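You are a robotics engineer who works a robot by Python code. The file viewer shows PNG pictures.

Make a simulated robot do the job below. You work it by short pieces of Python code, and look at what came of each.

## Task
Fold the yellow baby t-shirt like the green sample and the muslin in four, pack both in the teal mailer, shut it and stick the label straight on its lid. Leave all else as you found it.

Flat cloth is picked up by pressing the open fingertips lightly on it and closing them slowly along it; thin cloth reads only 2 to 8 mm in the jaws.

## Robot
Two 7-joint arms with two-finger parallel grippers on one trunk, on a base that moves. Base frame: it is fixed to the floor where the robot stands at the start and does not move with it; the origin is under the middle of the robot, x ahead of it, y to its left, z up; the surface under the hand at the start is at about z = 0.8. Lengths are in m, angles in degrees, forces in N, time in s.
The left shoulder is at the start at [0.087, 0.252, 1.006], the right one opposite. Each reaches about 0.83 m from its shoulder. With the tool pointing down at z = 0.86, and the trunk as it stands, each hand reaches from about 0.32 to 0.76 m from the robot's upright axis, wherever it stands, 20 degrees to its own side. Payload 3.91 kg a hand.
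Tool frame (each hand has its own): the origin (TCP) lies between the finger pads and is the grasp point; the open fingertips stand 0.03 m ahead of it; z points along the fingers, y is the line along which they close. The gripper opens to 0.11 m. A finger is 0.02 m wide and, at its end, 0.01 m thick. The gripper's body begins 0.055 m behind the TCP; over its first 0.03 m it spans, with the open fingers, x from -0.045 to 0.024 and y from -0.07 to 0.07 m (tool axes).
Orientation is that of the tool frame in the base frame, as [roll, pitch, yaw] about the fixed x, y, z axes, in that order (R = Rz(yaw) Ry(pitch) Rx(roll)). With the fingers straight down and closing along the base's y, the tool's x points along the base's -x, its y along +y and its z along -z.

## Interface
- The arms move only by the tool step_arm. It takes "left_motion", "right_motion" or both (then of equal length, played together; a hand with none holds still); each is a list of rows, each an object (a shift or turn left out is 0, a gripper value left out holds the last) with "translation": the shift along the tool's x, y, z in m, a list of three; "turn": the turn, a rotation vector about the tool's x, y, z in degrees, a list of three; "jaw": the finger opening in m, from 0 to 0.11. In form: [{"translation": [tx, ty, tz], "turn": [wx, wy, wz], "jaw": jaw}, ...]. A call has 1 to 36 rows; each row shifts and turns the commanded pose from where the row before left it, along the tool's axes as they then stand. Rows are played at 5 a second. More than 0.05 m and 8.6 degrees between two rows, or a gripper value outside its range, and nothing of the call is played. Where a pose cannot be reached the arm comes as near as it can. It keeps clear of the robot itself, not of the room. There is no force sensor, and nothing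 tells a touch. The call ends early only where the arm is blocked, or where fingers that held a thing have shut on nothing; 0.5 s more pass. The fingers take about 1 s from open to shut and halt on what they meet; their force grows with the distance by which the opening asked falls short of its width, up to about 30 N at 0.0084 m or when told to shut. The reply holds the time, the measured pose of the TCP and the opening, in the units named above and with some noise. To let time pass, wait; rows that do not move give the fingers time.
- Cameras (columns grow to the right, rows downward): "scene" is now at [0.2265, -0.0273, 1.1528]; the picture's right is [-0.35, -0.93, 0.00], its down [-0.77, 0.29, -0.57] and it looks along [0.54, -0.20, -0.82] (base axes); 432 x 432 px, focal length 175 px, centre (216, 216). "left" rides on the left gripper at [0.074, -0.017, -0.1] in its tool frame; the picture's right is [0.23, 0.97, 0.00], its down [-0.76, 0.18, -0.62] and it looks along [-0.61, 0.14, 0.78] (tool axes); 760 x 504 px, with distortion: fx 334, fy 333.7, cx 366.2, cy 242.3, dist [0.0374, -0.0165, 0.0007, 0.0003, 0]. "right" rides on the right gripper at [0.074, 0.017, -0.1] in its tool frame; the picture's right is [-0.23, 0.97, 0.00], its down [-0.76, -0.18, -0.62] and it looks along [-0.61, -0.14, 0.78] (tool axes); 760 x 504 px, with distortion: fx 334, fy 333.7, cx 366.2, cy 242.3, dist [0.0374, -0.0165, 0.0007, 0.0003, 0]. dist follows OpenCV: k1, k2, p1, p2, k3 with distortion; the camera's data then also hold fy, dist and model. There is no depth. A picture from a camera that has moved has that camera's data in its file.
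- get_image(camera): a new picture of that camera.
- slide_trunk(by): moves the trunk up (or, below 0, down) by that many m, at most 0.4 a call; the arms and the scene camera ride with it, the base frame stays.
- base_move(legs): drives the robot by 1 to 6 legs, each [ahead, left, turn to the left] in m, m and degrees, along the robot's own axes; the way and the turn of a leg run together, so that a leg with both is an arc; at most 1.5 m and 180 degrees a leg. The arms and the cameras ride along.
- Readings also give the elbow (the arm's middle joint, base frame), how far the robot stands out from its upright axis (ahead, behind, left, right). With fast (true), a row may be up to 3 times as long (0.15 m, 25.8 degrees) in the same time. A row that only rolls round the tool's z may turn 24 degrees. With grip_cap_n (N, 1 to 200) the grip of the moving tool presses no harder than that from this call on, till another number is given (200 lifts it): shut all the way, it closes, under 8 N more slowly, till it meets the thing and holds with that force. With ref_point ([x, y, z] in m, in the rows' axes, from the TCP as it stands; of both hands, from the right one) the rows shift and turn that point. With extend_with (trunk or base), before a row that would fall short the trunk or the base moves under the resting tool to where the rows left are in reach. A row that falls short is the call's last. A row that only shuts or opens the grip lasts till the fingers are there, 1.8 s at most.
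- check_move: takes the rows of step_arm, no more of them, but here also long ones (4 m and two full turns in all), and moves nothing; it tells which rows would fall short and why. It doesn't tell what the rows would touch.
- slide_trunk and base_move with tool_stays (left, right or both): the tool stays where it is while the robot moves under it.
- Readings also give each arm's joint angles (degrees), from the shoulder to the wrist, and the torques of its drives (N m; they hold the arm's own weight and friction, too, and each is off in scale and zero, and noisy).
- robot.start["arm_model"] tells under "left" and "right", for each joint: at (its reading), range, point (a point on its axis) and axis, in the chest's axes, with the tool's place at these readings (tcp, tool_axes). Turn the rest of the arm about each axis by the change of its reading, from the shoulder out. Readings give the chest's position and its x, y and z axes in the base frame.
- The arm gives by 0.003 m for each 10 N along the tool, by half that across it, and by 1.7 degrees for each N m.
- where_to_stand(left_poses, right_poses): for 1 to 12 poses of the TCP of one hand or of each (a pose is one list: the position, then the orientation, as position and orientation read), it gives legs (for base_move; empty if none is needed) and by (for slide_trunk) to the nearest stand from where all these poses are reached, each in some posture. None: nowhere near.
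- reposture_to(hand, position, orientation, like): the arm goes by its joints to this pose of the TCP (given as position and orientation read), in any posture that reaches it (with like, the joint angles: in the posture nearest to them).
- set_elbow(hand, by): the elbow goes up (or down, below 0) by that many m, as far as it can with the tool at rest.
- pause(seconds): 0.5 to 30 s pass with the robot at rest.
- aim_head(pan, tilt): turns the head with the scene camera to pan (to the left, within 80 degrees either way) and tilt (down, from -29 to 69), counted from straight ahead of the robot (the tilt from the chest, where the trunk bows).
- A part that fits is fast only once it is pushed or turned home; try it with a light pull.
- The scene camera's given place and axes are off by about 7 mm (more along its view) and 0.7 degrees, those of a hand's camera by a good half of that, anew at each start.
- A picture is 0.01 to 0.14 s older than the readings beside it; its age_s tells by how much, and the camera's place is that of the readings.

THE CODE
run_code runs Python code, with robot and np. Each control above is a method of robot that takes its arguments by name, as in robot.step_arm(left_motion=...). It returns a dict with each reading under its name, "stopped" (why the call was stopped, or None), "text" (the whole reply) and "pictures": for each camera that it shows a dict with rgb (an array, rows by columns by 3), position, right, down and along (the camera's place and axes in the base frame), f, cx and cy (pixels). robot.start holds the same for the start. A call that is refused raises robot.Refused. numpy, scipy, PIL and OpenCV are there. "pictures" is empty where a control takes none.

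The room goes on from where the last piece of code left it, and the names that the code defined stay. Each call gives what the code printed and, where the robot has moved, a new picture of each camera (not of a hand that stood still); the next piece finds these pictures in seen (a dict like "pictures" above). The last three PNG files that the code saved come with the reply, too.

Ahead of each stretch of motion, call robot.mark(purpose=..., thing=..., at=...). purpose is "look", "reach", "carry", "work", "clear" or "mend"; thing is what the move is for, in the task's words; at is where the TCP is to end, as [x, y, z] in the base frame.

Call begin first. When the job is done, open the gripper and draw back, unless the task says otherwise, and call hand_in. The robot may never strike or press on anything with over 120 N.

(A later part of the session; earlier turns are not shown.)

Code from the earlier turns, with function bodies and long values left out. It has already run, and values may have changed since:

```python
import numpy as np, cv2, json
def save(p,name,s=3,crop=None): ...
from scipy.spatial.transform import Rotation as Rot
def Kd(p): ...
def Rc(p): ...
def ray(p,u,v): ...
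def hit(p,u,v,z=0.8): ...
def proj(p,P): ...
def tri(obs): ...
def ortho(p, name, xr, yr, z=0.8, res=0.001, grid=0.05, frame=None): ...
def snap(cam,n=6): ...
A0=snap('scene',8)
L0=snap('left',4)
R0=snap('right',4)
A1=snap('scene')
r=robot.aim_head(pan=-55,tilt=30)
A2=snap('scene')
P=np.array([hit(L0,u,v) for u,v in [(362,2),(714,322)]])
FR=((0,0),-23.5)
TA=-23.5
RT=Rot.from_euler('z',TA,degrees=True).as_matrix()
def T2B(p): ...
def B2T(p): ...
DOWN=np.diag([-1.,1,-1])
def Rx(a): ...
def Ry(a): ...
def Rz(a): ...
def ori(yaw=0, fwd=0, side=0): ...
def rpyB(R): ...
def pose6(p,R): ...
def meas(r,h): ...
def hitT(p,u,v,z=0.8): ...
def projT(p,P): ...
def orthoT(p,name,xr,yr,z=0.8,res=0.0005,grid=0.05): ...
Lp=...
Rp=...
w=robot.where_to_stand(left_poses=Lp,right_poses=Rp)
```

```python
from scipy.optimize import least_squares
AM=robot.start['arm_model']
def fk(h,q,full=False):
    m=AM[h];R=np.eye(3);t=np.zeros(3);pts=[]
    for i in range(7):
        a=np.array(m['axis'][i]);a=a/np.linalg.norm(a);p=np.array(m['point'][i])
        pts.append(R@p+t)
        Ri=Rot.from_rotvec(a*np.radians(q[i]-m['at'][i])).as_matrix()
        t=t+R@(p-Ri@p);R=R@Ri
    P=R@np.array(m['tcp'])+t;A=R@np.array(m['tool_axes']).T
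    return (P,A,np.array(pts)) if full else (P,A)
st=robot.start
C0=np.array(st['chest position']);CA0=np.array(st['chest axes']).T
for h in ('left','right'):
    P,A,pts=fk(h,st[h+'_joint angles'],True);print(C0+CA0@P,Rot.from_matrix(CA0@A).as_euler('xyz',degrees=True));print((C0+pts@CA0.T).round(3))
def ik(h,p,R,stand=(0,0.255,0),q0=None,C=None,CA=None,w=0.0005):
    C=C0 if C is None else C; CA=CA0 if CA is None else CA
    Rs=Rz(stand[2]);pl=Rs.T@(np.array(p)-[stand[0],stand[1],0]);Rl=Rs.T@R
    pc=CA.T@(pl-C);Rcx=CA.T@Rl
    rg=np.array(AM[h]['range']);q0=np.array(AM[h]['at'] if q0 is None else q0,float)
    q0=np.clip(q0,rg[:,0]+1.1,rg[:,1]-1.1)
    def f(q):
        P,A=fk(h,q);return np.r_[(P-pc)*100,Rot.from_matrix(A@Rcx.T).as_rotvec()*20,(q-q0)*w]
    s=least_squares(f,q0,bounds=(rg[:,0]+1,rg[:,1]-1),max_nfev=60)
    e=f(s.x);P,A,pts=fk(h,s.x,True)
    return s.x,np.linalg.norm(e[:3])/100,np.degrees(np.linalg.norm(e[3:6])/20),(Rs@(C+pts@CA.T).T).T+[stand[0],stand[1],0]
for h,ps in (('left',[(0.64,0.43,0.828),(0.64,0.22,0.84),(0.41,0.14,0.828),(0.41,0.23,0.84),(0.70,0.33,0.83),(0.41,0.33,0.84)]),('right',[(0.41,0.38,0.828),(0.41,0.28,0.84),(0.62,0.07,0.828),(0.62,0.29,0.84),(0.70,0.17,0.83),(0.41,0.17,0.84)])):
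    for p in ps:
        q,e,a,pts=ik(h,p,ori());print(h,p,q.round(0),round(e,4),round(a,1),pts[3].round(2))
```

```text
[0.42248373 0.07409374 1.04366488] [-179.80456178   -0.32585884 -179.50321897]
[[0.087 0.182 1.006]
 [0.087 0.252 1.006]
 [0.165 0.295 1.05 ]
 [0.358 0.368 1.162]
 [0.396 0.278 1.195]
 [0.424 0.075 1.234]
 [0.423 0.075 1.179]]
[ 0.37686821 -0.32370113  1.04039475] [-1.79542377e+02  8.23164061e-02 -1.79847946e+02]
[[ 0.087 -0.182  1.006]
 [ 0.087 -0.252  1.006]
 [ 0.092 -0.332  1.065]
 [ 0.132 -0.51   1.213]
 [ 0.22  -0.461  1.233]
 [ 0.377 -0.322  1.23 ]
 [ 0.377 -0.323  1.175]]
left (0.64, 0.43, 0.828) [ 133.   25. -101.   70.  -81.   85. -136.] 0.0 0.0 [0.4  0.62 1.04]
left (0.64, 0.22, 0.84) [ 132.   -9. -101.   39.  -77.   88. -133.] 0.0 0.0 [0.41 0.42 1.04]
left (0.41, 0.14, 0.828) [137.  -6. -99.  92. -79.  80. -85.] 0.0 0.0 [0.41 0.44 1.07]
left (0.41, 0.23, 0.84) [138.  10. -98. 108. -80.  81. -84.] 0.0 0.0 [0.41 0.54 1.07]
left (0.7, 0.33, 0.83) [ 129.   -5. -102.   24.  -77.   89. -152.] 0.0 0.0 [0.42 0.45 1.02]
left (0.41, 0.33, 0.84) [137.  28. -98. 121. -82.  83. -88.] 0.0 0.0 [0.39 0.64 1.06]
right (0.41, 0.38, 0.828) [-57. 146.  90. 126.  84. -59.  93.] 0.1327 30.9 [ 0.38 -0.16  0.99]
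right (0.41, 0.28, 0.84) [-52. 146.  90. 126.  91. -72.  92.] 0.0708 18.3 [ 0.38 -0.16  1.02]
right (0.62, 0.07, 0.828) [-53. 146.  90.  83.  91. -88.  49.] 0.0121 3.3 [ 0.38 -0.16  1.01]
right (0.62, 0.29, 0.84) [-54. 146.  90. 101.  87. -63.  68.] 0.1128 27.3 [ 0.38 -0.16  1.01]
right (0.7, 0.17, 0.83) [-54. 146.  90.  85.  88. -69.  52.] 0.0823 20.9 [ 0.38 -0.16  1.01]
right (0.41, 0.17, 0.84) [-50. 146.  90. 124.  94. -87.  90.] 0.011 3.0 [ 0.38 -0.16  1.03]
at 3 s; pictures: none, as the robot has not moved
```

```python
import itertools
ql=np.array(AM['left']['at']);Pl,Al=fk('left',ql);M=np.diag([1,-1,1.])
for sg in itertools.product([1,-1],repeat=4):
    q=ql*np.array([1,1,sg[0],1,sg[1],sg[2],sg[3]]);P,A=fk('right',q)
    e=np.linalg.norm(P-M@Pl)
    if e<0.02: print(sg,q,e,np.round(A.T@(M@Al@M),2))
rng=np.random.default_rng(0)
rg=np.array(AM['right']['range'])
for p in [(0.41,0.38,0.828),(0.62,0.07,0.828),(0.70,0.17,0.83)]:
    print(p)
    for i in range(10):
        q,e,a,pts=ik('right',p,ori(),q0=rng.uniform(rg[:,0],rg[:,1]))
        if e<0.002 and a<1: print(q.round(0),pts[3].round(2))
```

```text
(1, 1, 1, 1) [154.95  25.44 -84.39 103.48 -58.95 100.38 -97.12] 0.0001071752602707925 [[ 1.  0. -0.]
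 [-0.  1.  0.]
 [-0. -0.  1.]]
(1, 1, 1, -1) [154.95  25.44 -84.39 103.48 -58.95 100.38  97.12] 9.58333280219678e-05 [[-0.97 -0.25 -0.  ]
 [ 0.25 -0.97 -0.  ]
 [-0.   -0.    1.  ]]
(0.41, 0.38, 0.828)
[ 158.  -15. -119.   90.  128.  -58.   85.] [0.36 0.11 1.16]
[ 116.   -8.  -79.   90. -100.  102.  -85.] [0.41 0.08 0.96]
[137.  -7. -99.  90. -78.  80. -85.] [0.41 0.08 1.07]
[ 105.  -11.  -68.   90.   68. -114.   92.] [0.39 0.09 0.9 ]
(0.62, 0.07, 0.828)
[ 133.   29. -101.   77.  -82.   85. -133.] [ 0.39 -0.13  1.04]
[ 106.   24.  -54.   77.   65. -111.   43.] [ 0.39 -0.11  0.92]
[ 104.   22.  -50.   77.   61. -114.   42.] [ 0.39 -0.1   0.91]
(0.7, 0.17, 0.83)
[ 118.   -5.  -52.   28. -128.  100. -153.] [0.42 0.05 0.98]
at 3 s; pictures: none, as the robot has not moved
```

```python
STATE={'r':r}
def basepose(r=None):
    r=r or STATE['r'];x,y,h=r['robot x, y, heading'];p=B2T([x,y,0]);return np.array([p[0],p[1],h-TA])
def leg_to(x,y,hd):
    b=basepose();d=Rz(b[2]).T@np.array([x-b[0],y-b[1],0]);th=np.radians(hd-b[2])
    if abs(th)>1e-4:
        V=np.array([[np.sin(th),-(1-np.cos(th))],[1-np.cos(th),np.sin(th)]])/th;d=np.linalg.solve(V,d[:2])
    return [float(d[0]),float(d[1]),float(np.degrees(th))]
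def show(r=None):
    r=r or STATE['r']
    print('t',r['clock'],'stopped',r['stopped'],'base',basepose(r).round(3),'chest',r['chest position'])
    for h in ('left','right'):
        p,R=meas(r,h);print(h,p.round(4),'z',R[:,2].round(2),'y',R[:,1].round(2),'jaw',r[h+'_grip_width'],'q',r[h+'_joint angles'],'tq',r[h+'_joint torques'],'elb',B2T(r[h+'_elbow']).round(2))
leg=leg_to(0.02,0.255,0);print(leg)
robot.mark(purpose='reach',thing='yellow baby t-shirt',at=list(T2B([0.44,0.33,1.04])))
r=robot.base_move(legs=[leg]);STATE['r']=r;show()
r=robot.aim_head(pan=0,tilt=48);STATE['r']=r
B0=snap('scene');BL=snap('left',3);BR=snap('right',3)
save(B0,'a1.png',3)
orthoT(B0,'o1.png',(0.3,1.05),(-0.05,0.6),res=0.0007)
```

```text
[0.07093188340044765, 0.2441057718327339, -23.5]
t 6.3 stopped None base [0.015 0.252 1.4  ] chest [0.179, 0.1964, 1.0175]
left [0.4359 0.3344 1.0446] z [-0.01 -0.   -1.  ] y [-0.03  1.   -0.  ] jaw 0.1099 q [154.9, 25.4, -84.4, 103.5, -58.9, 100.4, -97.1] tq [15.87, -0.46, 7.67, -4.0, 0.1, 0.12, 0.18] elb [0.36 0.63 1.16]
right [ 0.4004 -0.0645  1.0409] z [ 0.   -0.01 -1.  ] y [-0.03  1.   -0.01] jaw 0.1099 q [30.1, 126.7, 30.7, 119.8, 132.4, -89.6, 41.4] tq [7.36, 9.47, 5.73, -4.59, -0.05, -0.02, -0.02] elb [ 0.16 -0.26  1.21]
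at 8 s; pictures: scene, right, left, a1.png, o1.png
```

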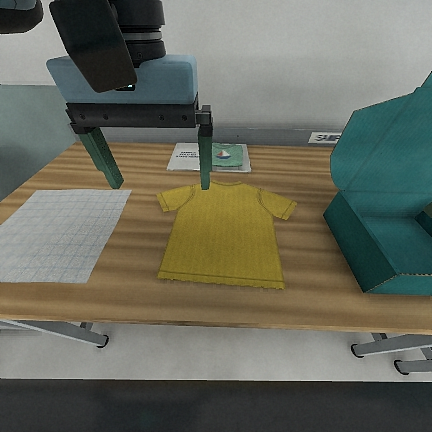

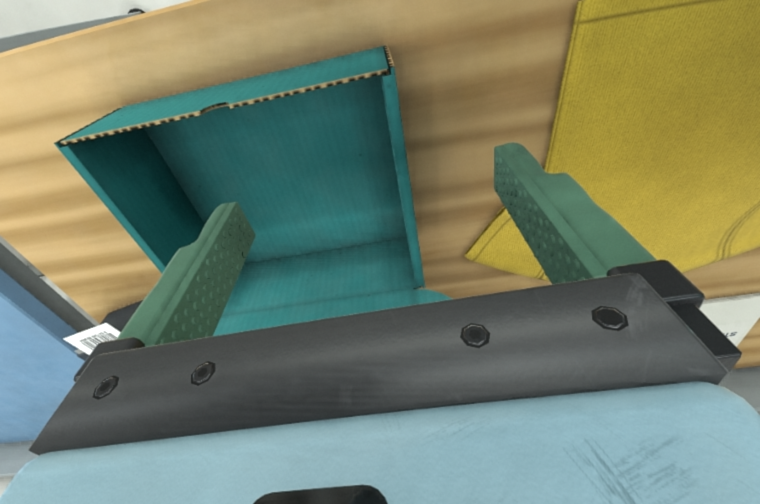

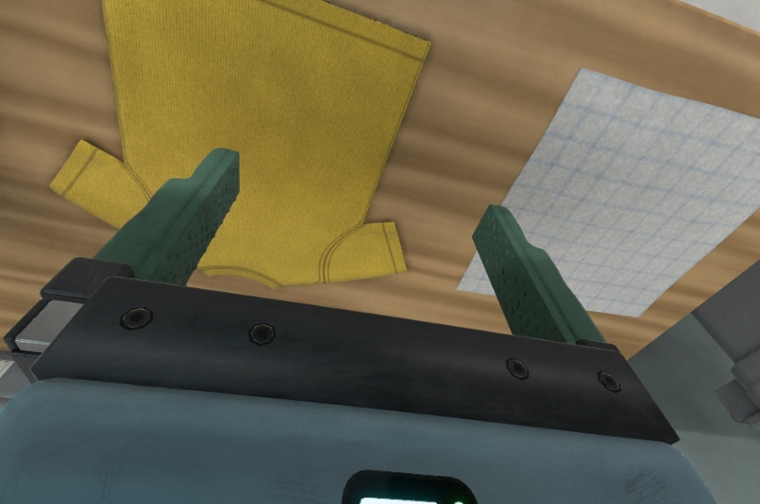

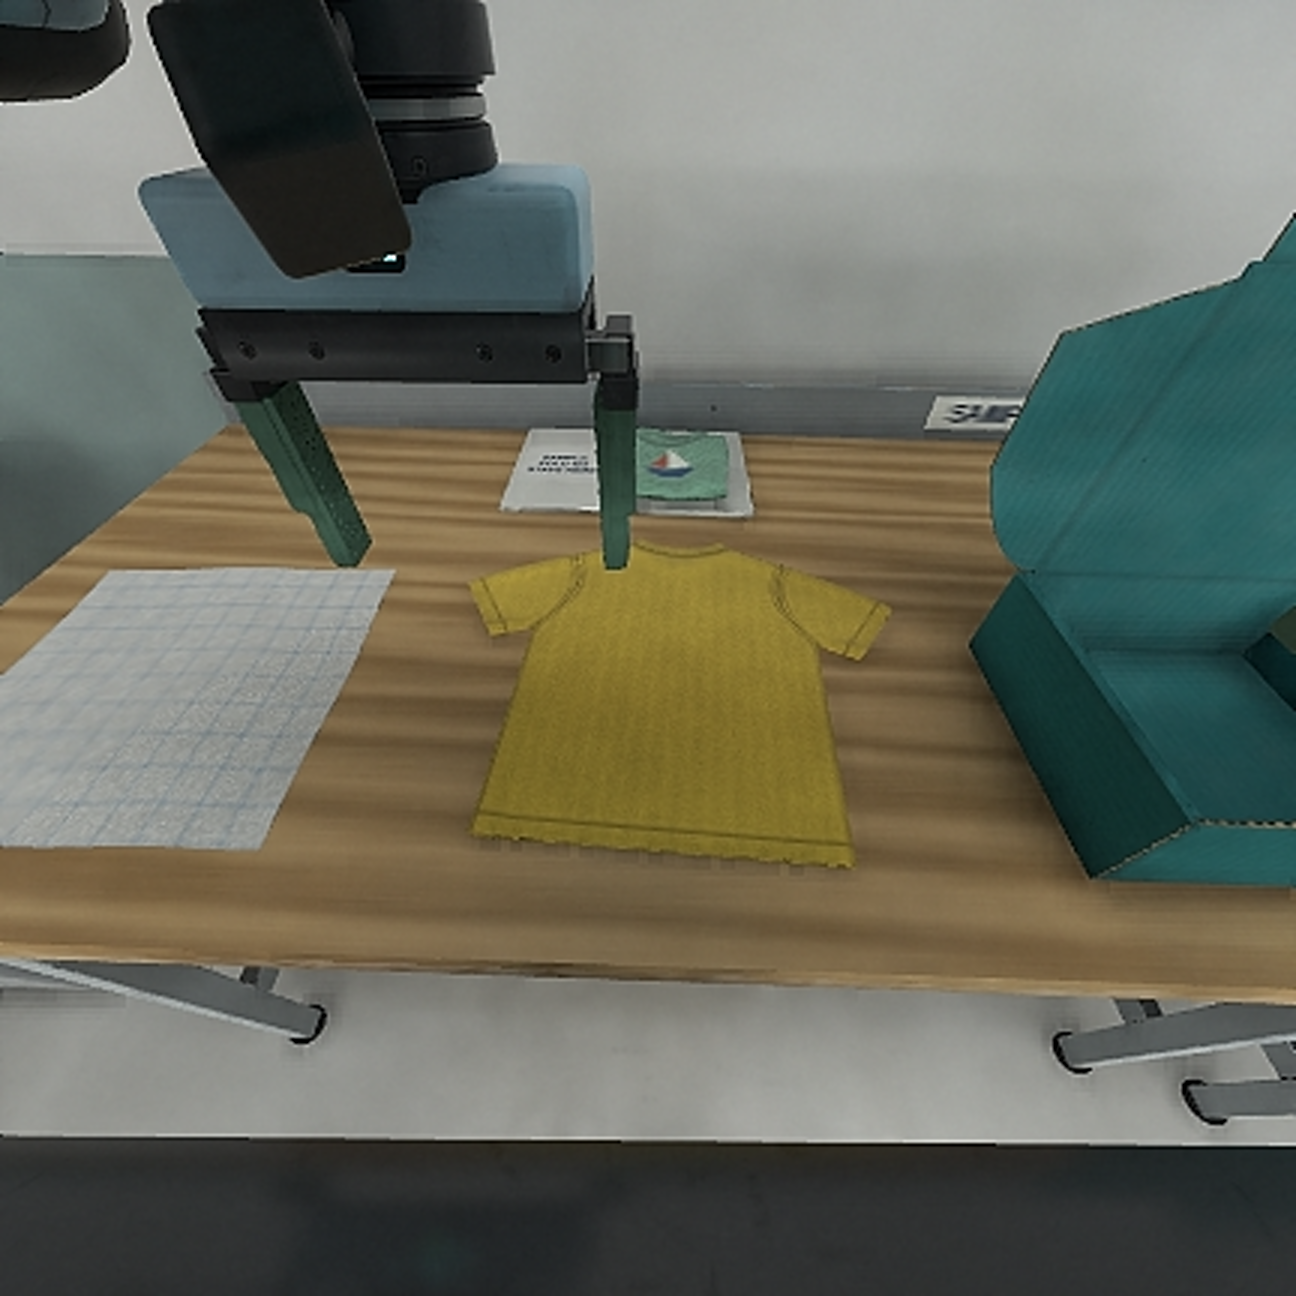

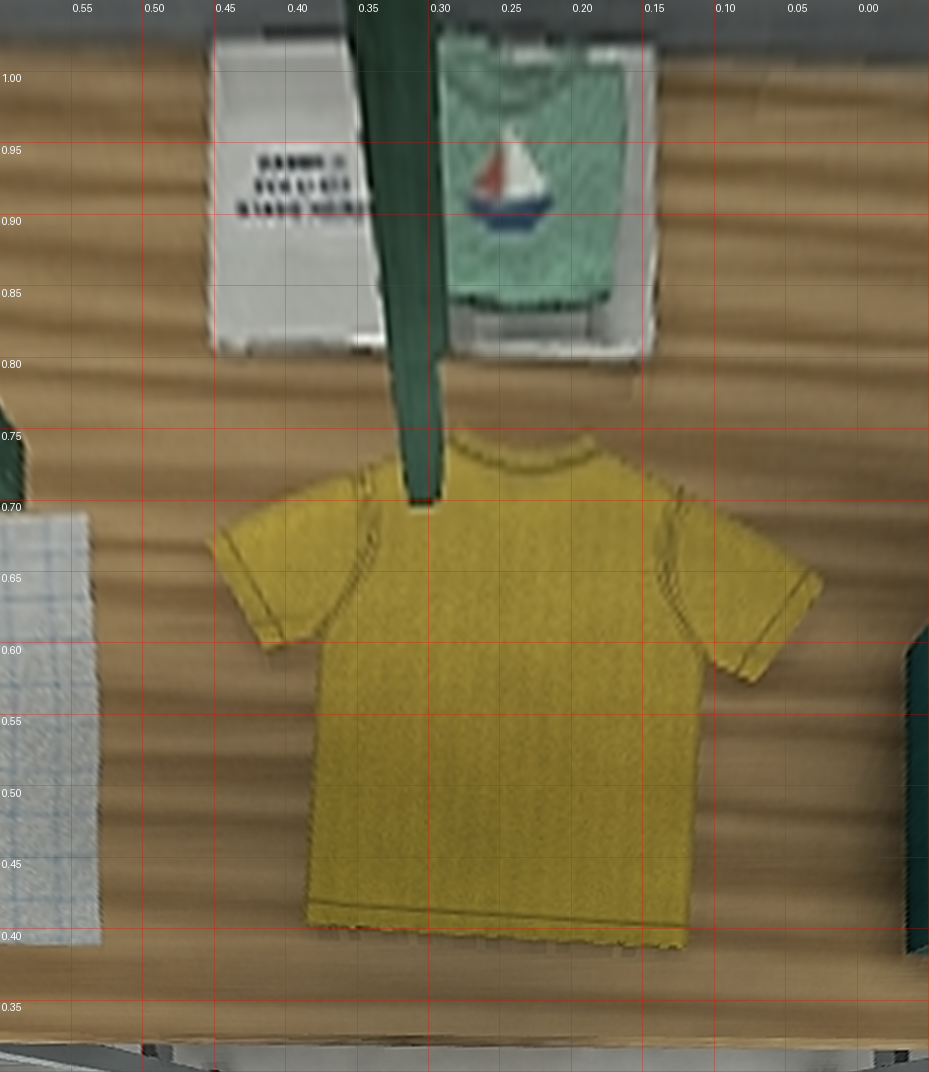

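```python
orthoT(BL,'o1.png',(0.3,0.8),(-0.05,0.9),z=0.803,res=0.0007)
orthoT(BR,'o2.png',(0.3,0.8),(-0.5,0.45),z=0.803,res=0.0007)
def triT(obs):
    X,e=tri(obs);return B2T(X).round(4),np.round(e,4)
print('hemL',triT([(BL,431,41),(L0,447,189),(B0,470/3,833/3),(A0,243/3,697/3)]),triT([(BL,431,41),(L0,447,189)]))
print('hemR',triT([(R0,697,16),(L0,232,6),(B0,855/3,866/3)]),triT([(R0,697,16),(L0,232,6)]))
print('slR tip',triT([(BL,49,186),(L0,53,170),(R0,472,241),(BR,465,257)]))
print('slR low',triT([(BL,81,140),(L0,117,147)]))
print('slL low',triT([(BL,394,221),(L0,367,289)]))
print('mus nr',triT([(BL,582,68),(L0,534,237)]))
```

```text
hemL (array([0.3949, 0.3778, 0.8118]), array([0.004 , 0.0037, 0.0043, 0.0044])) (array([0.3931, 0.3805, 0.8031]), array([0.0012, 0.0012]))
hemR (array([0.3836, 0.1156, 0.7987]), array([0.0024, 0.0031, 0.0049])) (array([0.3817, 0.1131, 0.8008]), array([0.0002, 0.0002]))
slR tip (array([0.6382, 0.0188, 0.8064]), array([0.0014, 0.0009, 0.0004, 0.0017]))
slR low (array([0.5668, 0.0683, 0.8081]), array([0.0007, 0.0007]))
slL low (array([0.5873, 0.411 , 0.7961]), array([0.0003, 0.0003]))
mus nr (array([0.3781, 0.5264, 0.7947]), array([0.0007, 0.0007]))
at 8 s; pictures: o1.png, o2.png
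```

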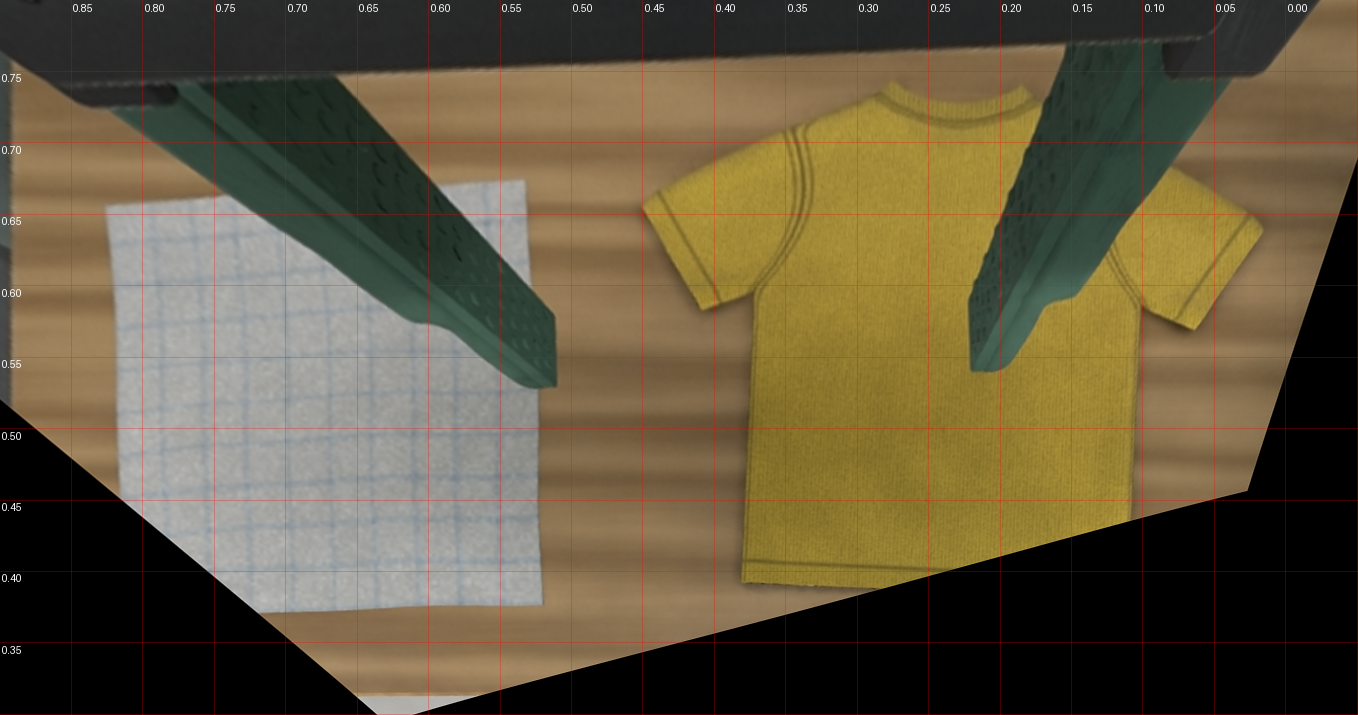

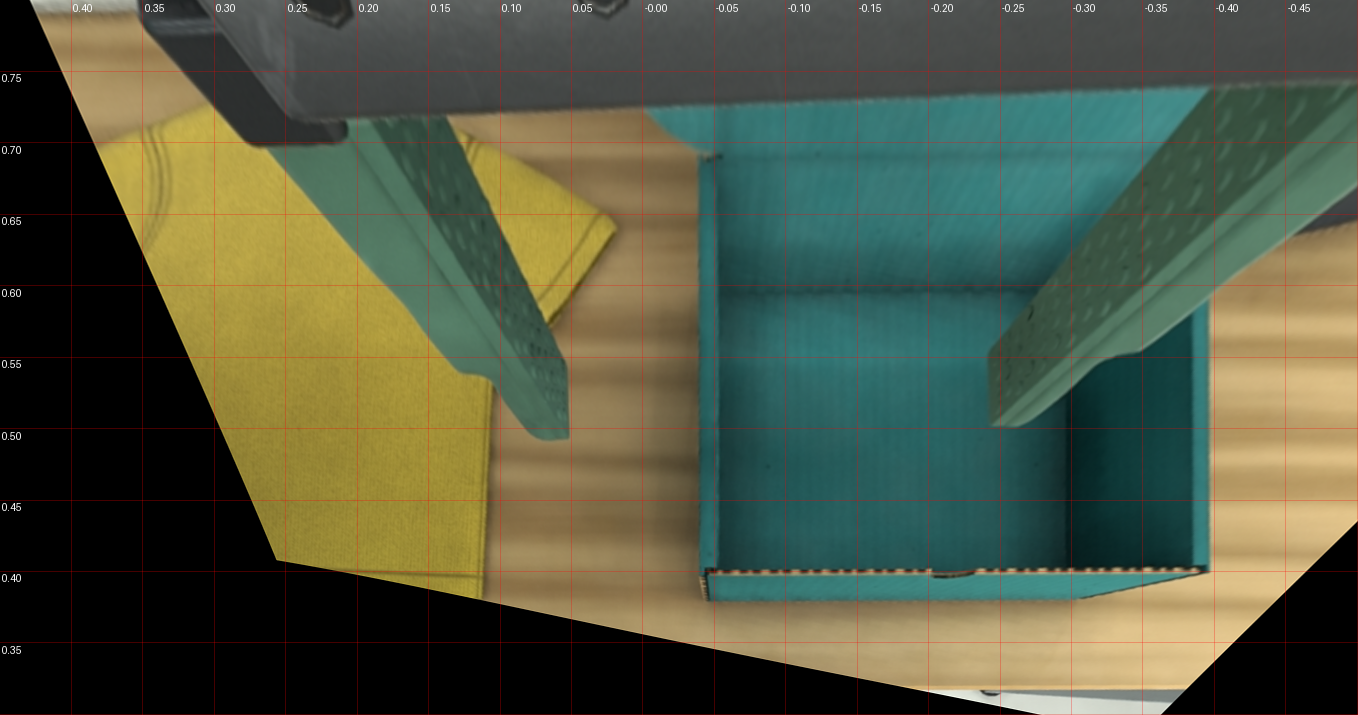

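```python
IM={'A0':(A0,'s'),'A1':(A1,'s'),'A2':(A2,'s'),'B0':(B0,'s'),'L0':(L0,'l'),'BL':(BL,'l'),'R0':(R0,'r'),'BR':(BR,'r')}
def s3(u,v): return ((u+.5)/3-.5,(v+.5)/3-.5)
OBS={
'hemL':dict(BL=(431,41),L0=(447,189),B0=s3(470,833),A0=s3(243,697),A1=s3(620,736)),
'hemR':dict(R0=(697,16),L0=(232,6),B0=s3(855,866),A0=s3(587,733),A1=s3(874,994),A2=s3(303,1223)),
'slRt':dict(BL=(49,186),L0=(53,170),R0=(472,241),BR=(465,257),B0=s3(892,610),A0=s3(713,508),A1=s3(1166,852),A2=s3(410,812)),
'slRl':dict(BL=(81,140),L0=(117,147),B0=s3(860,659),A0=s3(662,553),A1=s3(1064,864),A2=s3(363,893)),
'slLl':dict(BL=(394,221),L0=(367,289),B0=s3(491,636),A0=s3(309,526),A1=s3(733,636)),
'slLt':dict(BL=(407,270),B0=s3(468,584),A0=s3(302,476),A1=s3(747,598)),
'mNR':dict(BL=(582,68),L0=(534,237),B0=s3(261,849),A0=s3(51,705),A1=s3(527,666)),
'mFR':dict(BL=(456,290),B0=s3(395,570),A0=s3(237,463),A1=s3(709,567)),
'mFL':dict(BL=(640,318),B0=s3(108,570),A1=s3(577,500)),
'mNL':dict(L0=(661,321),A1=s3(402,562)),
'bFLb':dict(BR=(386,46),B0=s3(1090,878),A0=s3(803,747),A2=s3(587,1040)),
'bFLt':dict(BR=(394,66),B0=s3(1183,826),A0=s3(838,684),A2=s3(578,960)),
'bFRt':dict(BR=(55,143),A2=s3(878,793)),
'bBLt':dict(BR=(424,288),R0=(452,251),B0=s3(1016,570),A0=s3(797,464),A2=s3(474,751)),
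'bBRt':dict(R0=(171,212),A0=s3(1118,476),A2=s3(714,668)),
'flLt':dict(A2=s3(327,571),A0=s3(755,187),B0=s3(1060,333)),
'lidL':dict(A2=s3(444,502),A0=s3(920,105),B0=s3(1252,263)),
}
FLAT=['hemL','hemR','slRt','slRl','slLl','slLt','mNR','mFR','mFL','mNL','bFLb']
def corr(p,e):
    q=dict(p);R=Rc(p);q['position']=np.array(p['position'])+R.T@e[3:6]
    R2=Rot.from_rotvec(e[:3]).as_matrix()@R;q['right'],q['down'],q['along']=R2;return q
def BA():
    names=list(OBS);X0=[tri([(IM[k][0],*uv) for k,uv in OBS[n].items()])[0] for n in names]
    def f(x):
        E={'s':x[:6],'l':x[6:12],'r':x[12:18]};zt=x[18];X=x[19:].reshape(-1,3);res=[]
        cs={k:corr(p,E[c]) for k,(p,c) in IM.items()}
        for n,P in zip(names,X):
            for k,uv in OBS[n].items(): res+=list((proj(cs[k],P)[0]-uv)/(0.6 if IM[k][1]=='s' else 1.2))
            if n in FLAT: res.append((P[2]-zt-(0.003 if n[0] in 'hs' else 0.001 if n[0]=='m' else 0))/0.0015)
        for c,sr,stt in (('s',0.7,0.006),('l',0.4,0.003),('r',0.4,0.003)):
            res+=list(E[c][:3]/np.radians(sr))+list(E[c][3:]/stt)
        return np.array(res)
    s=least_squares(f,np.r_[np.zeros(18),0.8,np.ravel(X0)],loss='soft_l1',x_scale=0.01)
    x=s.x;print('rms',np.sqrt(np.mean(s.fun**2)),'zt',x[18])
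    E={'s':x[:6],'l':x[6:12],'r':x[12:18]}
    for c in E: print(c,np.degrees(E[c][:3]).round(2),E[c][3:].round(4))
    PT={n:B2T(P) for n,P in zip(names,x[19:].reshape(-1,3))}
    for n in PT: print(n,PT[n].round(4))
    return E,PT
ERR,PT=BA()
```

```text
rms 0.6738330156948634 zt 0.7999591329673328
s [-0.39 -0.19  0.74] [ 0.0012  0.0063 -0.0063]
l [ 0.35 -0.01 -0.29] [-0.0005 -0.0012  0.0015]
r [-0.51 -0.35 -0.43] [-0.0023  0.0009  0.0041]
hemL [0.3948 0.381  0.8029]
hemR [0.3822 0.1149 0.8008]
slRt [0.6385 0.0187 0.8033]
slRl [0.5693 0.0672 0.8033]
slLl [0.5842 0.41   0.8036]
slLt [0.659  0.4524 0.8031]
mNR [0.3801 0.5224 0.801 ]
mFR [0.6805 0.5364 0.8008]
mFL [0.6657 0.8378 0.8011]
mNL [0.3639 0.8213 0.8009]
bFLb [ 0.3809 -0.0434  0.8   ]
bFLt [ 0.381  -0.0421  0.8854]
bFRt [ 0.3802 -0.2981  0.8917]
bBLt [ 0.5954 -0.0415  0.8881]
bBRt [ 0.5931 -0.299   0.8915]
flLt [0.5959 0.0248 1.0639]
lidL [ 0.5911 -0.052   1.0991]
at 8 s; pictures: none, as the robot has not moved
```

```python
from scipy.spatial.transform import Slerp
_snap=snap
def snap(cam,n=4): return corr(_snap(cam,n),ERR[cam[0]])
CMD={}
def sync(h,r=None):
    r=r or STATE['r'];p,R=meas(r,h);CMD[h]=(p,R,CMD[h][2] if h in CMD else 0.11)
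sync('left');sync('right')
def mkrows(start,poses):
    p0,R0,j0=start;rows=[]
    for p,R,j in poses:
        row={'translation':[float(x) for x in R0.T@(np.array(p)-p0)],'turn':[float(x) for x in np.degrees(Rot.from_matrix(R0.T@R).as_rotvec())]}
        if j is not None and abs(j-j0)>1e-9: row['jaw']=float(j);j0=j
        rows.append(row);p0=np.array(p,float);R0=R
    return rows,(p0,R0,j0)
def slerp(Ra,Rb,t): return Ra@Rot.from_rotvec(Rot.from_matrix(Ra.T@Rb).as_rotvec()*t).as_matrix()
def ang(Ra,Rb): return np.degrees(np.linalg.norm(Rot.from_matrix(Ra.T@Rb).as_rotvec()))
def nrows(a,b,dp=0.035,da=7.5): return int(max(1,np.ceil(np.linalg.norm(np.array(b[0])-a[0])/dp),np.ceil(ang(a[1],b[1])/da)))
def seg(a,b,n=None,dp=0.035,da=7.5,via=None):
    n=n or nrows(a,b,dp,da);out=[]
    ja=a[2];jb=b[2] if b[2] is not None else ja
    for i in range(1,n+1):
        t=i/n
        p=(1-t)*np.array(a[0])+t*np.array(b[0]) if via is None else (1-t)**2*np.array(a[0])+2*t*(1-t)*np.array(via)+t*t*np.array(b[0])
        j=ja+(jb-ja)*t
        if abs(jb-ja)/n<0.0035: j=jb
        out.append((p,slerp(a[1],b[1],t),j))
    return out
def pad(L,R_):
    n=max(len(L),len(R_));return L+[L[-1]]*(n-len(L)),R_+[R_[-1]]*(n-len(R_))
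def args(L,R_):
    if L and R_: L,R_=pad(L,R_)
    kw={};end={}
    for h,ps in (('left',L),('right',R_)):
        if ps: kw[h+'_motion'],end[h]=mkrows(CMD[h],ps)
    return kw,end
def check(L=None,R_=None):
    kw,end=args(L,R_);c=robot.check_move(**kw);print('CHECK:',c['text']);return c
def go(L=None,R_=None,quiet=False,**extra):
    kw,end=args(L,R_);r=robot.step_arm(**kw,**extra);STATE['r']=r
    for h in end:
        CMD[h]=end[h];p,R=meas(r,h)
        print(h,'err mm',((p-CMD[h][0])*1000).round(1),'deg',round(ang(R,CMD[h][1]),1),'jaw',r[h+'_grip_width'])
    if r['stopped']: print('STOPPED',r['stopped'])
    if not quiet: show(r)
    return r
def mark(purpose,thing,p): robot.mark(purpose=purpose,thing=thing,at=[float(x) for x in T2B(p)])
def tcp(tip,R): return np.array(tip,float)-0.03*R[:,2]
SO=np.array([0.3885,0.248,0]);SA=-2.6
def S(u,v,z): return SO+Rz(SA)@np.array([u,v,z])
# sphere model
def spheres(h,p,R,pts):
    s=[];cy=-0.017 if h=='left' else 0.017
    for z in (0.02,0,-0.02,-0.04): s.append((p+R@[0,0,z],0.018))
    for y in (-0.045,-0.015,0.015,0.045):
        for z in (-0.075,-0.09): s.append((p+R@[-0.008,y,z],0.032))
    s.append((p+R@[0,0,-0.13],0.04));s.append((p+R@[0.085,cy,-0.115],0.033));s.append((p+R@[0.055,cy,-0.14],0.025))
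    w,e,sh=pts[5],pts[3],pts[1];s.append((w,0.05))
    d=(pts[4]-w);d/=np.linalg.norm(d)
    for t,rr in ((0.06,0.045),(0.11,0.064),(0.15,0.062),(0.2,0.055),(0.25,0.055)): s.append((w+d*t,rr))
    s.append((e,0.06))
    for t in (0.25,0.5): s.append((e+(sh-e)*t,0.06))
    return np.array([a for a,b in s]),np.array([b for a,b in s])
def clear2(a,b):
    D=np.linalg.norm(a[0][:,None]-b[0][None],axis=2)-a[1][:,None]-b[1][None];i=np.unravel_index(D.argmin(),D.shape);return round(D.min(),3),(int(i[0]),int(i[1]))
A2c=corr(A2,ERR['s'])
def hitplane(p,u,v,n,d):
    o,r_=ray(p,u,v);o=B2T(o);r_=B2T(r_);n=np.array(n,float);return o+r_*(d-n@o)/(n@r_)
def c6(u,v): return (100+(u+.5)/6-.5,110+(v+.5)/6-.5)
for uv in [(55,483),(120,700),(200,775),(290,822),(360,828),(288,368),(288,342),(272,130),(325,76),(962,340),(940,505),(825,675)]: print(uv,hitplane(A2c,*c6(*uv),[1,0,0],0.594).round(3))
Rg=ori(yaw=SA)
preL=(tcp(S(0.245,0.178,0.85),ori(SA,10)),ori(SA,10),0.034);preR=(tcp(S(0.014,0.113,0.85),Rg),Rg,0.032)
check(seg(CMD['left'],preL),seg(CMD['right'],preR))
```

```text
(55, 483) [0.594 0.025 1.064]
(120, 700) [0.594 0.025 0.981]
(200, 775) [0.594 0.007 0.941]
(290, 822) [ 0.594 -0.021  0.906]
(360, 828) [ 0.594 -0.047  0.892]
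(288, 368) [ 0.594 -0.052  1.091]
(288, 342) [ 0.594 -0.053  1.099]
(272, 130) [ 0.594 -0.06   1.163]
(325, 76) [ 0.594 -0.078  1.178]
(962, 340) [ 0.594 -0.366  1.064]
(940, 505) [ 0.594 -0.367  0.977]
(825, 675) [ 0.594 -0.298  0.892]
CHECK: right hand would fall short: row 7, 8, 9, 10, 11, 12, 13 (row 7: joint 2 at its end (1 is at the shoulder); short by 0.009 m and 0.0 degrees; the last pose is in reach with the trunk moved by 0.1 m; with extend_with the robot looks for a place from which the rows are in reach)
at 8 s; pictures: scene
```

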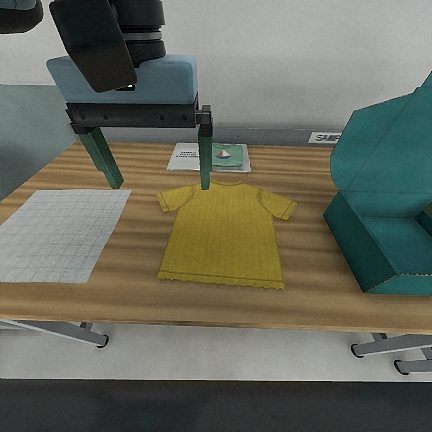

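```python
def chest(r=None):
    r=r or STATE['r'];C=B2T(r['chest position']);CA=RT.T@np.array(r['chest axes']).T;return C,CA
def fkT(h,q,ch=None):
    C,CA=ch or chest();P,A,pts=fk(h,q,True);return C+CA@P,CA@A,C+pts@CA.T
def ikT(h,p,R,q0=None,ch=None,w=0.0005):
    C,CA=ch or chest();q0=STATE['r'][h+'_joint angles'] if q0 is None else q0
    return ik(h,p,R,(0,0,0),q0,C,CA,w)
def lidpts():
    P=[]
    for z in np.arange(0.89,1.18,0.01):
        yl=np.interp(z,[0.89,0.906,0.941,0.981,1.064,1.091,1.18],[-0.047,-0.021,0.007,0.025,0.025,-0.052,-0.06])
        for y in np.linspace(yl,-0.341-yl,30): P.append((0.594,y,z))
    for z in (0.81,0.85,0.888):
        for x in np.arange(0.381,0.595,0.01): P+=[(x,-0.042,z),(x,-0.299,z)]
        for y in np.arange(-0.299,-0.04,0.01): P+=[(0.381,y,z),(0.595,y,z)]
    P=np.array(P);return P,np.zeros(len(P))
BOX=lidpts()
qr=np.array(STATE['r']['right_joint angles'])
qL=ikT('left',*preL[:2])[0];sL=spheres('left',*fkT('left',qL));print(qL.round())
for tgt in (preR,(np.array([0.40,0.15,0.98]),Rg,0)):
  for like in ([145,-5,-105,90,110,-70,90],[137,-5,-99,90,-78,80,-85]):
    q1,e,a,pts=ikT('right',*tgt[:2],q0=like);print('target',q1.round(),e,a,pts[3].round(2))
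    for t in np.linspace(0,1,11):
        q=qr+(q1-qr)*t;p,R,pts=fkT('right',q);s=spheres('right',p,R,pts)
        print('  ',p.round(2),R[:,2].round(1),'elb',pts[3].round(2),'box',clear2(s,BOX),'L',clear2(s,sL))
```

```text
[ 139.   28. -100.   83.  -86.   82. -129.]
target [ 151.   -4. -103.   96.  115.  -74.   98.] 7.693815837105133e-08 2.0758932648526097e-05 [0.41 0.06 1.14]
   [ 0.4  -0.06  1.04] [ 0. -0. -1.] elb [ 0.16 -0.26  1.21] box (np.float64(0.116), (0, 1152)) L (np.float64(0.394), (10, 13))
   [ 0.41 -0.11  1.03] [ 0.1  0.2 -1. ] elb [ 0.13 -0.3   1.15] box (np.float64(0.107), (0, 1144)) L (np.float64(0.455), (10, 13))
   [ 0.42 -0.13  1.  ] [ 0.1  0.4 -0.9] elb [ 0.12 -0.33  1.08] box (np.float64(0.086), (0, 1142)) L (np.float64(0.481), (0, 5))
   [ 0.45 -0.11  0.97] [ 0.1  0.6 -0.8] elb [ 0.15 -0.33  1.  ] box (np.float64(0.07), (0, 1076)) L (np.float64(0.453), (0, 5))
   [ 0.47 -0.06  0.95] [ 0.1  0.7 -0.7] elb [ 0.2  -0.31  0.95] box (np.float64(0.029), (0, 1080)) L (np.float64(0.391), (0, 4))
   [0.5  0.02 0.94] [-0.1  0.8 -0.6] elb [ 0.27 -0.28  0.93] box (np.float64(0.02), (20, 1112)) L (np.float64(0.308), (0, 4))
   [0.5  0.12 0.95] [-0.2  0.8 -0.6] elb [ 0.34 -0.23  0.93] box (np.float64(-0.001), (21, 1120)) L (np.float64(0.221), (0, 4))
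   [0.48 0.21 0.95] [-0.3  0.7 -0.7] elb [ 0.4  -0.16  0.97] box (np.float64(0.019), (21, 1134)) L (np.float64(0.138), (0, 13))
   [0.44 0.29 0.94] [-0.3  0.5 -0.8] elb [ 0.43 -0.09  1.02] box (np.float64(0.052), (18, 510)) L (np.float64(0.06), (10, 13))
   [0.41 0.34 0.92] [-0.2  0.3 -0.9] elb [ 0.43 -0.01  1.08] box (np.float64(0.082), (20, 510)) L (np.float64(0.033), (10, 13))
   [0.41 0.36 0.88] [ 0. -0. -1.] elb [0.41 0.06 1.14] box (np.float64(0.146), (21, 540)) L (np.float64(0.049), (11, 13))
target [142.  -3. -95.  96. -74.  83. -79.] 7.736158000481794e-08 1.6644672097135695e-05 [0.43 0.05 1.1 ]
   [ 0.4  -0.06  1.04] [ 0. -0. -1.] elb [ 0.16 -0.26  1.21] box (np.float64(0.116), (0, 1152)) L (np.float64(0.394), (10, 13))
   [ 0.48 -0.13  1.05] [ 0.5  0.1 -0.9] elb [ 0.13 -0.3   1.15] box (np.float64(0.085), (0, 432)) L (np.float64(0.453), (10, 15))
   [ 0.55 -0.19  1.06] [ 0.8  0.1 -0.6] elb [ 0.13 -0.33  1.08] box (np.float64(0.012), (0, 496)) L (np.float64(0.493), (10, 5))
   [ 0.6  -0.2   1.07] [ 1.   0.2 -0.2] elb [ 0.15 -0.33  1.01] box (np.float64(-0.009), (1, 557)) L (np.float64(0.496), (10, 5))
   [ 0.64 -0.15  1.09] [1.  0.3 0.1] elb [ 0.2  -0.32  0.95] box (np.float64(-0.014), (4, 709)) L (np.float64(0.454), (10, 5))
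   [ 0.65 -0.05  1.12] [0.8 0.5 0.4] elb [ 0.26 -0.28  0.92] box (np.float64(-0.029), (10, 516)) L (np.float64(0.371), (10, 5))
   [0.61 0.1  1.14] [0.4 0.8 0.5] elb [ 0.33 -0.23  0.91] box (np.float64(-0.008), (11, 510)) L (np.float64(0.246), (0, 15))
   [0.53 0.25 1.13] [-0.1  0.9  0.3] elb [ 0.39 -0.17  0.94] box (np.float64(-0.008), (21, 1132)) L (np.float64(0.116), (0, 15))
   [0.43 0.35 1.06] [-0.5  0.9 -0.1] elb [ 0.43 -0.1   0.99] box (np.float64(0.046), (18, 420)) L (np.float64(0.066), (10, 14))
   [0.38 0.38 0.95] [-0.5  0.5 -0.7] elb [ 0.44 -0.02  1.04] box (np.float64(0.07), (20, 480)) L (np.float64(0.033), (10, 13))
   [0.41 0.36 0.88] [ 0. -0. -1.] elb [0.43 0.05 1.1 ] box (np.float64(0.116), (21, 510)) L (np.float64(0.049), (11, 13))
target [162.  34. -98. 121. 122. -86.  88.] 3.2806814999522804e-07 4.823803230734443e-05 [ 0.35 -0.15  1.18]
   [ 0.4  -0.06  1.04] [ 0. -0. -1.] elb [ 0.16 -0.26  1.21] box (np.float64(0.116), (0, 1152)) L (np.float64(0.394), (10, 13))
   [ 0.39 -0.1   1.04] [ 0.1  0.1 -1. ] elb [ 0.12 -0.29  1.17] box (np.float64(0.111), (0, 1146)) L (np.float64(0.445), (10, 13))
   [ 0.39 -0.12  1.02] [ 0.1  0.3 -0.9] elb [ 0.11 -0.31  1.12] box (np.float64(0.095), (0, 1142)) L (np.float64(0.474), (10, 13))
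   [ 0.39 -0.12  1.  ] [ 0.1  0.4 -0.9] elb [ 0.11 -0.33  1.06] box (np.float64(0.078), (0, 1144)) L (np.float64(0.475), (0, 13))
   [ 0.41 -0.09  0.99] [ 0.1  0.6 -0.8] elb [ 0.15 -0.33  1.02] box (np.float64(0.069), (0, 1150)) L (np.float64(0.443), (0, 13))
   [ 0.42 -0.04  0.98] [ 0.   0.6 -0.8] elb [ 0.19 -0.32  0.99] box (np.float64(0.061), (0, 1070)) L (np.float64(0.397), (0, 13))
   [0.43 0.01 0.98] [-0.1  0.6 -0.8] elb [ 0.25 -0.3   0.99] box (np.float64(0.085), (0, 1070)) L (np.float64(0.344), (0, 13))
   [0.42 0.06 0.99] [-0.1  0.6 -0.8] elb [ 0.3  -0.28  1.01] box (np.float64(0.09), (21, 1110)) L (np.float64(0.295), (0, 13))
   [0.41 0.11 0.99] [-0.2  0.4 -0.9] elb [ 0.33 -0.24  1.05] box (np.float64(0.113), (21, 1118)) L (np.float64(0.249), (10, 13))
   [0.4  0.14 0.99] [-0.1  0.2 -1. ] elb [ 0.35 -0.2   1.11] box (np.float64(0.128), (17, 780)) L (np.float64(0.211), (10, 13))
   [0.4  0.15 0.98] [ 0. -0. -1.] elb [ 0.35 -0.15  1.18] box (np.float64(0.153), (18, 840)) L (np.float64(0.187), (10, 13))
target [152.  34. -87. 121. -62.  94. -87.] 3.3149022478750435e-07 4.953277701838507e-05 [ 0.37 -0.16  1.14]
   [ 0.4  -0.06  1.04] [ 0. -0. -1.] elb [ 0.16 -0.26  1.21] box (np.float64(0.116), (0, 1152)) L (np.float64(0.394), (10, 13))
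   [ 0.47 -0.11  1.06] [ 0.5  0.1 -0.9] elb [ 0.12 -0.29  1.17] box (np.float64(0.094), (0, 460)) L (np.float64(0.438), (10, 15))
   [ 0.53 -0.15  1.09] [ 0.8  0.1 -0.6] elb [ 0.11 -0.31  1.12] box (np.float64(0.033), (0, 583)) L (np.float64(0.473), (10, 15))
   [ 0.56 -0.16  1.14] [ 1.   0.2 -0.2] elb [ 0.12 -0.33  1.06] box (np.float64(-0.0), (0, 763)) L (np.float64(0.486), (10, 15))
   [ 0.56 -0.12  1.19] [0.9 0.4 0.2] elb [ 0.14 -0.33  1.02] box (np.float64(0.006), (0, 848)) L (np.float64(0.47), (10, 15))
   [ 0.54 -0.05  1.22] [0.7 0.6 0.5] elb [ 0.19 -0.32  0.99] box (np.float64(0.035), (13, 795)) L (np.float64(0.417), (0, 15))
   [0.48 0.04 1.22] [0.3 0.8 0.5] elb [ 0.24 -0.31  0.98] box (np.float64(0.047), (13, 845)) L (np.float64(0.341), (0, 15))
   [0.42 0.13 1.18] [-0.2  1.   0.2] elb [ 0.29 -0.28  0.99] box (np.float64(0.077), (21, 1110)) L (np.float64(0.28), (0, 15))
   [0.37 0.18 1.1 ] [-0.4  0.9 -0.3] elb [ 0.34 -0.24  1.03] box (np.float64(0.086), (21, 1118)) L (np.float64(0.242), (0, 13))
   [0.36 0.19 1.02] [-0.4  0.5 -0.8] elb [ 0.37 -0.2   1.08] box (np.float64(0.12), (17, 750)) L (np.float64(0.209), (10, 13))
   [0.4  0.15 0.98] [ 0. -0. -1.] elb [ 0.37 -0.16  1.14] box (np.float64(0.139), (20, 785)) L (np.float64(0.187), (10, 13))
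at 8 s; pictures: none, as the robot has not moved
```

```python
mid=np.array([0.41,0.16,1.0])
q1=ikT('right',mid,Rg,q0=[150,30,-90,115,120,-88,88])[0];print(q1.round())
mark('reach','yellow baby t-shirt',preR[0])
r=robot.reposture_to(hand='right',position=[float(x) for x in T2B(mid)],orientation=[float(x) for x in rpyB(Rg)],like=[float(x) for x in q1]);STATE['r']=r;show()
CMD['right']=(mid,Rg,0.11);sync('right')
n=8
check(seg(CMD['left'],preL,n),seg(CMD['right'],preR,n))
```

```text
[156.  32. -89. 117. 121. -93.  90.]
Traceback (most recent call last):
  File "code13", line 5, in <module>
    r=robot.reposture_to(hand='right',position=[float(x) for x in T2B(mid)],orientation=[float(x) for x in rpyB(Rg)],like=[float(x) for x in q1]);STATE['r']=r;show()
Refused: it found no way there; nothing moved
at 8 s; pictures: scene
```

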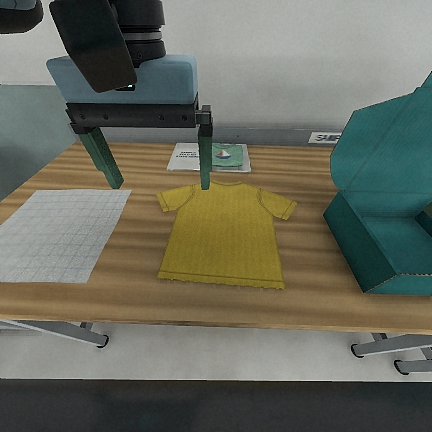

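```python
sLnow=spheres('left',*fkT('left',STATE['r']['left_joint angles']))
def pathinfo(h,q0,q1,other):
    cb=9;cl=9;zmin=9;P=[]
    for t in np.linspace(0,1,15):
        p,R,pts=fkT(h,np.array(q0)+(np.array(q1)-q0)*t);s=spheres(h,p,R,pts);P.append(p)
        cb=min(cb,clear2(s,BOX)[0]);cl=min(cl,clear2(s,other)[0])
    P=np.array(P);return float(cb),float(cl),P.min(0).round(2),P.max(0).round(2)
cands=[]
for mid in ([0.42,0.12,0.97],[0.42,0.08,1.0],[0.42,0.05,1.04],[0.44,0.12,1.02]):
    for like in ([135,30,-75,115,115,-95,88],[150,30,-90,115,120,-88,88]):
        q1,e,a,pts=ikT('right',mid,Rg,q0=like,w=0.002);print(mid,q1.round(),pathinfo('right',qr,q1,sLnow));cands.append((np.array(mid),q1))
```

```text
[0.42, 0.12, 0.97] [ 140.   38.  -77.  121.  112. -103.   91.] (0.033, 0.076, array([ 0.39, -0.13,  0.96]), array([0.43, 0.12, 1.04]))
[0.42, 0.12, 0.97] [153.  39. -91. 121. 116. -93.  86.] (0.043, 0.076, array([ 0.39, -0.13,  0.96]), array([0.43, 0.12, 1.04]))
[0.42, 0.08, 1.0] [ 142.   44.  -73.  120.  115. -107.   86.] (0.049, 0.105, array([ 0.38, -0.14,  0.97]), array([0.42, 0.08, 1.04]))
[0.42, 0.08, 1.0] [155.  46. -89. 120. 119. -98.  81.] (0.056, 0.105, array([ 0.38, -0.13,  0.98]), array([0.42, 0.08, 1.04]))
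[0.42, 0.05, 1.04] [ 145.   47.  -70.  117.  119. -113.   82.] (0.073, 0.133, array([ 0.38, -0.14,  0.99]), array([0.42, 0.05, 1.04]))
[0.42, 0.05, 1.04] [ 158.   49.  -86.  117.  123. -104.   77.] (0.076, 0.133, array([ 0.38, -0.14,  1.  ]), array([0.42, 0.05, 1.04]))
[0.44, 0.12, 1.02] [ 144.   36.  -74.  112.  115. -108.   86.] (0.058, 0.062, array([ 0.39, -0.14,  0.98]), array([0.45, 0.12, 1.04]))
[0.44, 0.12, 1.02] [156.  37. -89. 112. 120. -98.  81.] (0.064, 0.062, array([ 0.39, -0.14,  0.99]), array([0.45, 0.12, 1.04]))
at 8 s; pictures: none, as the robot has not moved
```

```python
mark('reach','yellow baby t-shirt',preL[0])
r=go(seg(CMD['left'],preL,8))
mark('reach','yellow baby t-shirt',preR[0])
for mid,like in (([0.41,0.16,1.0],[150,30,-90,115,120,-88,88]),([0.42,0.08,1.02],[150,40,-85,115,120,-98,81]),([0.42,0.05,1.04],[150,45,-86,117,123,-104,77])):
    q1=ikT('right',mid,Rg,q0=like,w=0.002)[0]
    try:
        r=robot.reposture_to(hand='right',position=[float(x) for x in T2B(mid)],orientation=[float(x) for x in rpyB(Rg)],like=[float(x) for x in q1]);STATE['r']=r;show();sync('right');break
    except robot.Refused as e: print(mid,e)
```

```text
left err mm [0.2 0.5 0.4] deg 0.3 jaw 0.0338
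t 10.1 stopped None base [0.015 0.252 1.4  ] chest [0.1793, 0.1971, 1.0177]
left [0.6363 0.4152 0.8799] z [ 0.17  0.   -0.99] y [0.05 1.   0.01] jaw 0.0338 q [136.4, 28.1, -96.3, 83.1, -88.3, 84.2, -129.4] tq [21.17, -0.44, 8.84, -1.56, -0.09, -0.06, 0.2] elb [0.4  0.64 1.06]
right [ 0.4006 -0.0639  1.0412] z [ 0.   -0.01 -1.  ] y [-0.03  1.   -0.01] jaw 0.1099 q [30.1, 126.7, 30.7, 119.8, 132.3, -89.6, 41.4] tq [7.28, 9.53, 5.72, -4.55, -0.04, -0.01, -0.01] elb [ 0.16 -0.26  1.21]
[0.41, 0.16, 1.0] it found no way there; nothing moved
t 15.2 stopped None base [0.015 0.252 1.4  ] chest [0.1796, 0.1971, 1.0173]
left [0.6362 0.4153 0.8798] z [ 0.17  0.   -0.99] y [0.05 1.   0.01] jaw 0.0338 q [136.6, 28.1, -96.6, 83.2, -88.1, 84.1, -129.2] tq [20.33, -0.42, 8.99, -1.9, 0.02, 0.0, 0.16] elb [0.4  0.64 1.06]
right [0.4201 0.0804 1.0199] z [ 0. -0. -1.] y [ 0.05  1.   -0.  ] jaw 0.1099 q [150.5, 44.4, -80.4, 118.3, 119.3, -104.4, 83.3] tq [12.51, -1.06, 6.85, -2.86, -0.09, 0.07, 0.03] elb [ 0.35 -0.21  1.12]
at 15 s; pictures: scene, right, left
```

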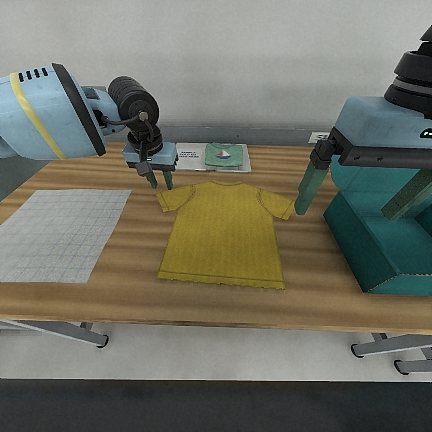

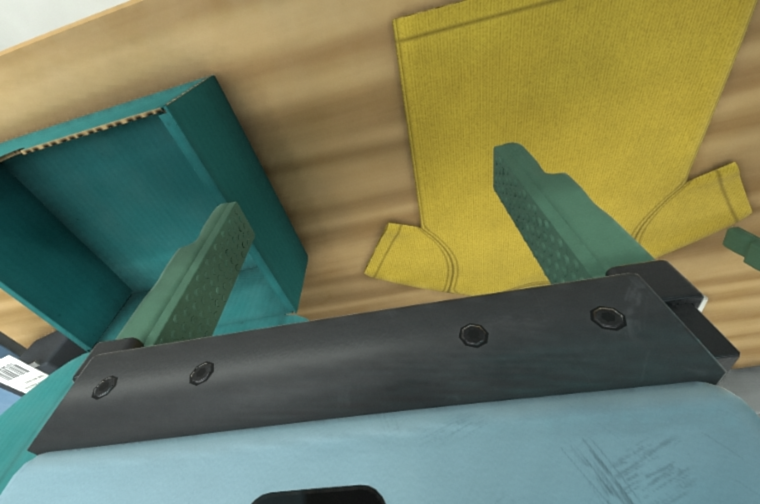

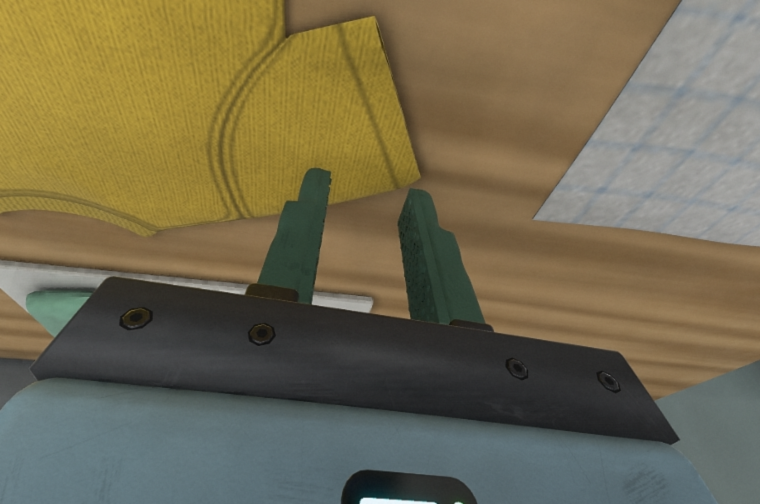

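```python
C0s=snap('scene',6);CL=snap('left',3);CR=snap('right',3)
c=check(None,seg(CMD['right'],preR,9))
if 'short' not in c['text']:
    r=go(None,seg(CMD['right'],preR,9))
CR2=snap('right',3)
orthoT(CL,'o1.png',(0.55,0.8),(0.2,0.58),z=0.803,res=0.0004,grid=0.02)
orthoT(CR2,'o2.png',(0.34,0.55),(0.24,0.5),z=0.803,res=0.0003,grid=0.02)
orthoT(C0s,'o3.png',(0.75,1.05),(0.1,0.5),z=0.82,res=0.0005,grid=0.02)
print(preL[0]+0.03*preL[1][:,2],preR[0])
```

```text
CHECK: every row is in reach
right err mm [-0.5 -0.3  0.2] deg 0.4 jaw 0.0324
t 17.6 stopped None base [0.015 0.252 1.4  ] chest [0.1794, 0.1971, 1.0185]
left [0.6362 0.415  0.8797] z [ 0.17  0.   -0.99] y [0.05 1.   0.01] jaw 0.0338 q [136.5, 28.1, -96.7, 83.2, -88.1, 83.9, -129.2] tq [20.9, -0.4, 8.91, -1.64, -0.01, 0.02, 0.17] elb [0.4  0.64 1.06]
right [0.4072 0.3599 0.8802] z [-0.01  0.   -1.  ] y [0.05 1.   0.  ] jaw 0.0324 q [139.9, -2.4, -92.8, 96.3, 104.6, -85.0, 101.6] tq [15.2, 3.15, 8.29, -1.6, -0.12, 0.08, 0.02] elb [0.43 0.05 1.09]
[0.6413224  0.41470283 0.85      ] [0.40761161 0.36024859 0.88      ]
at 18 s; pictures: scene, right, o1.png, o2.png, o3.png
```

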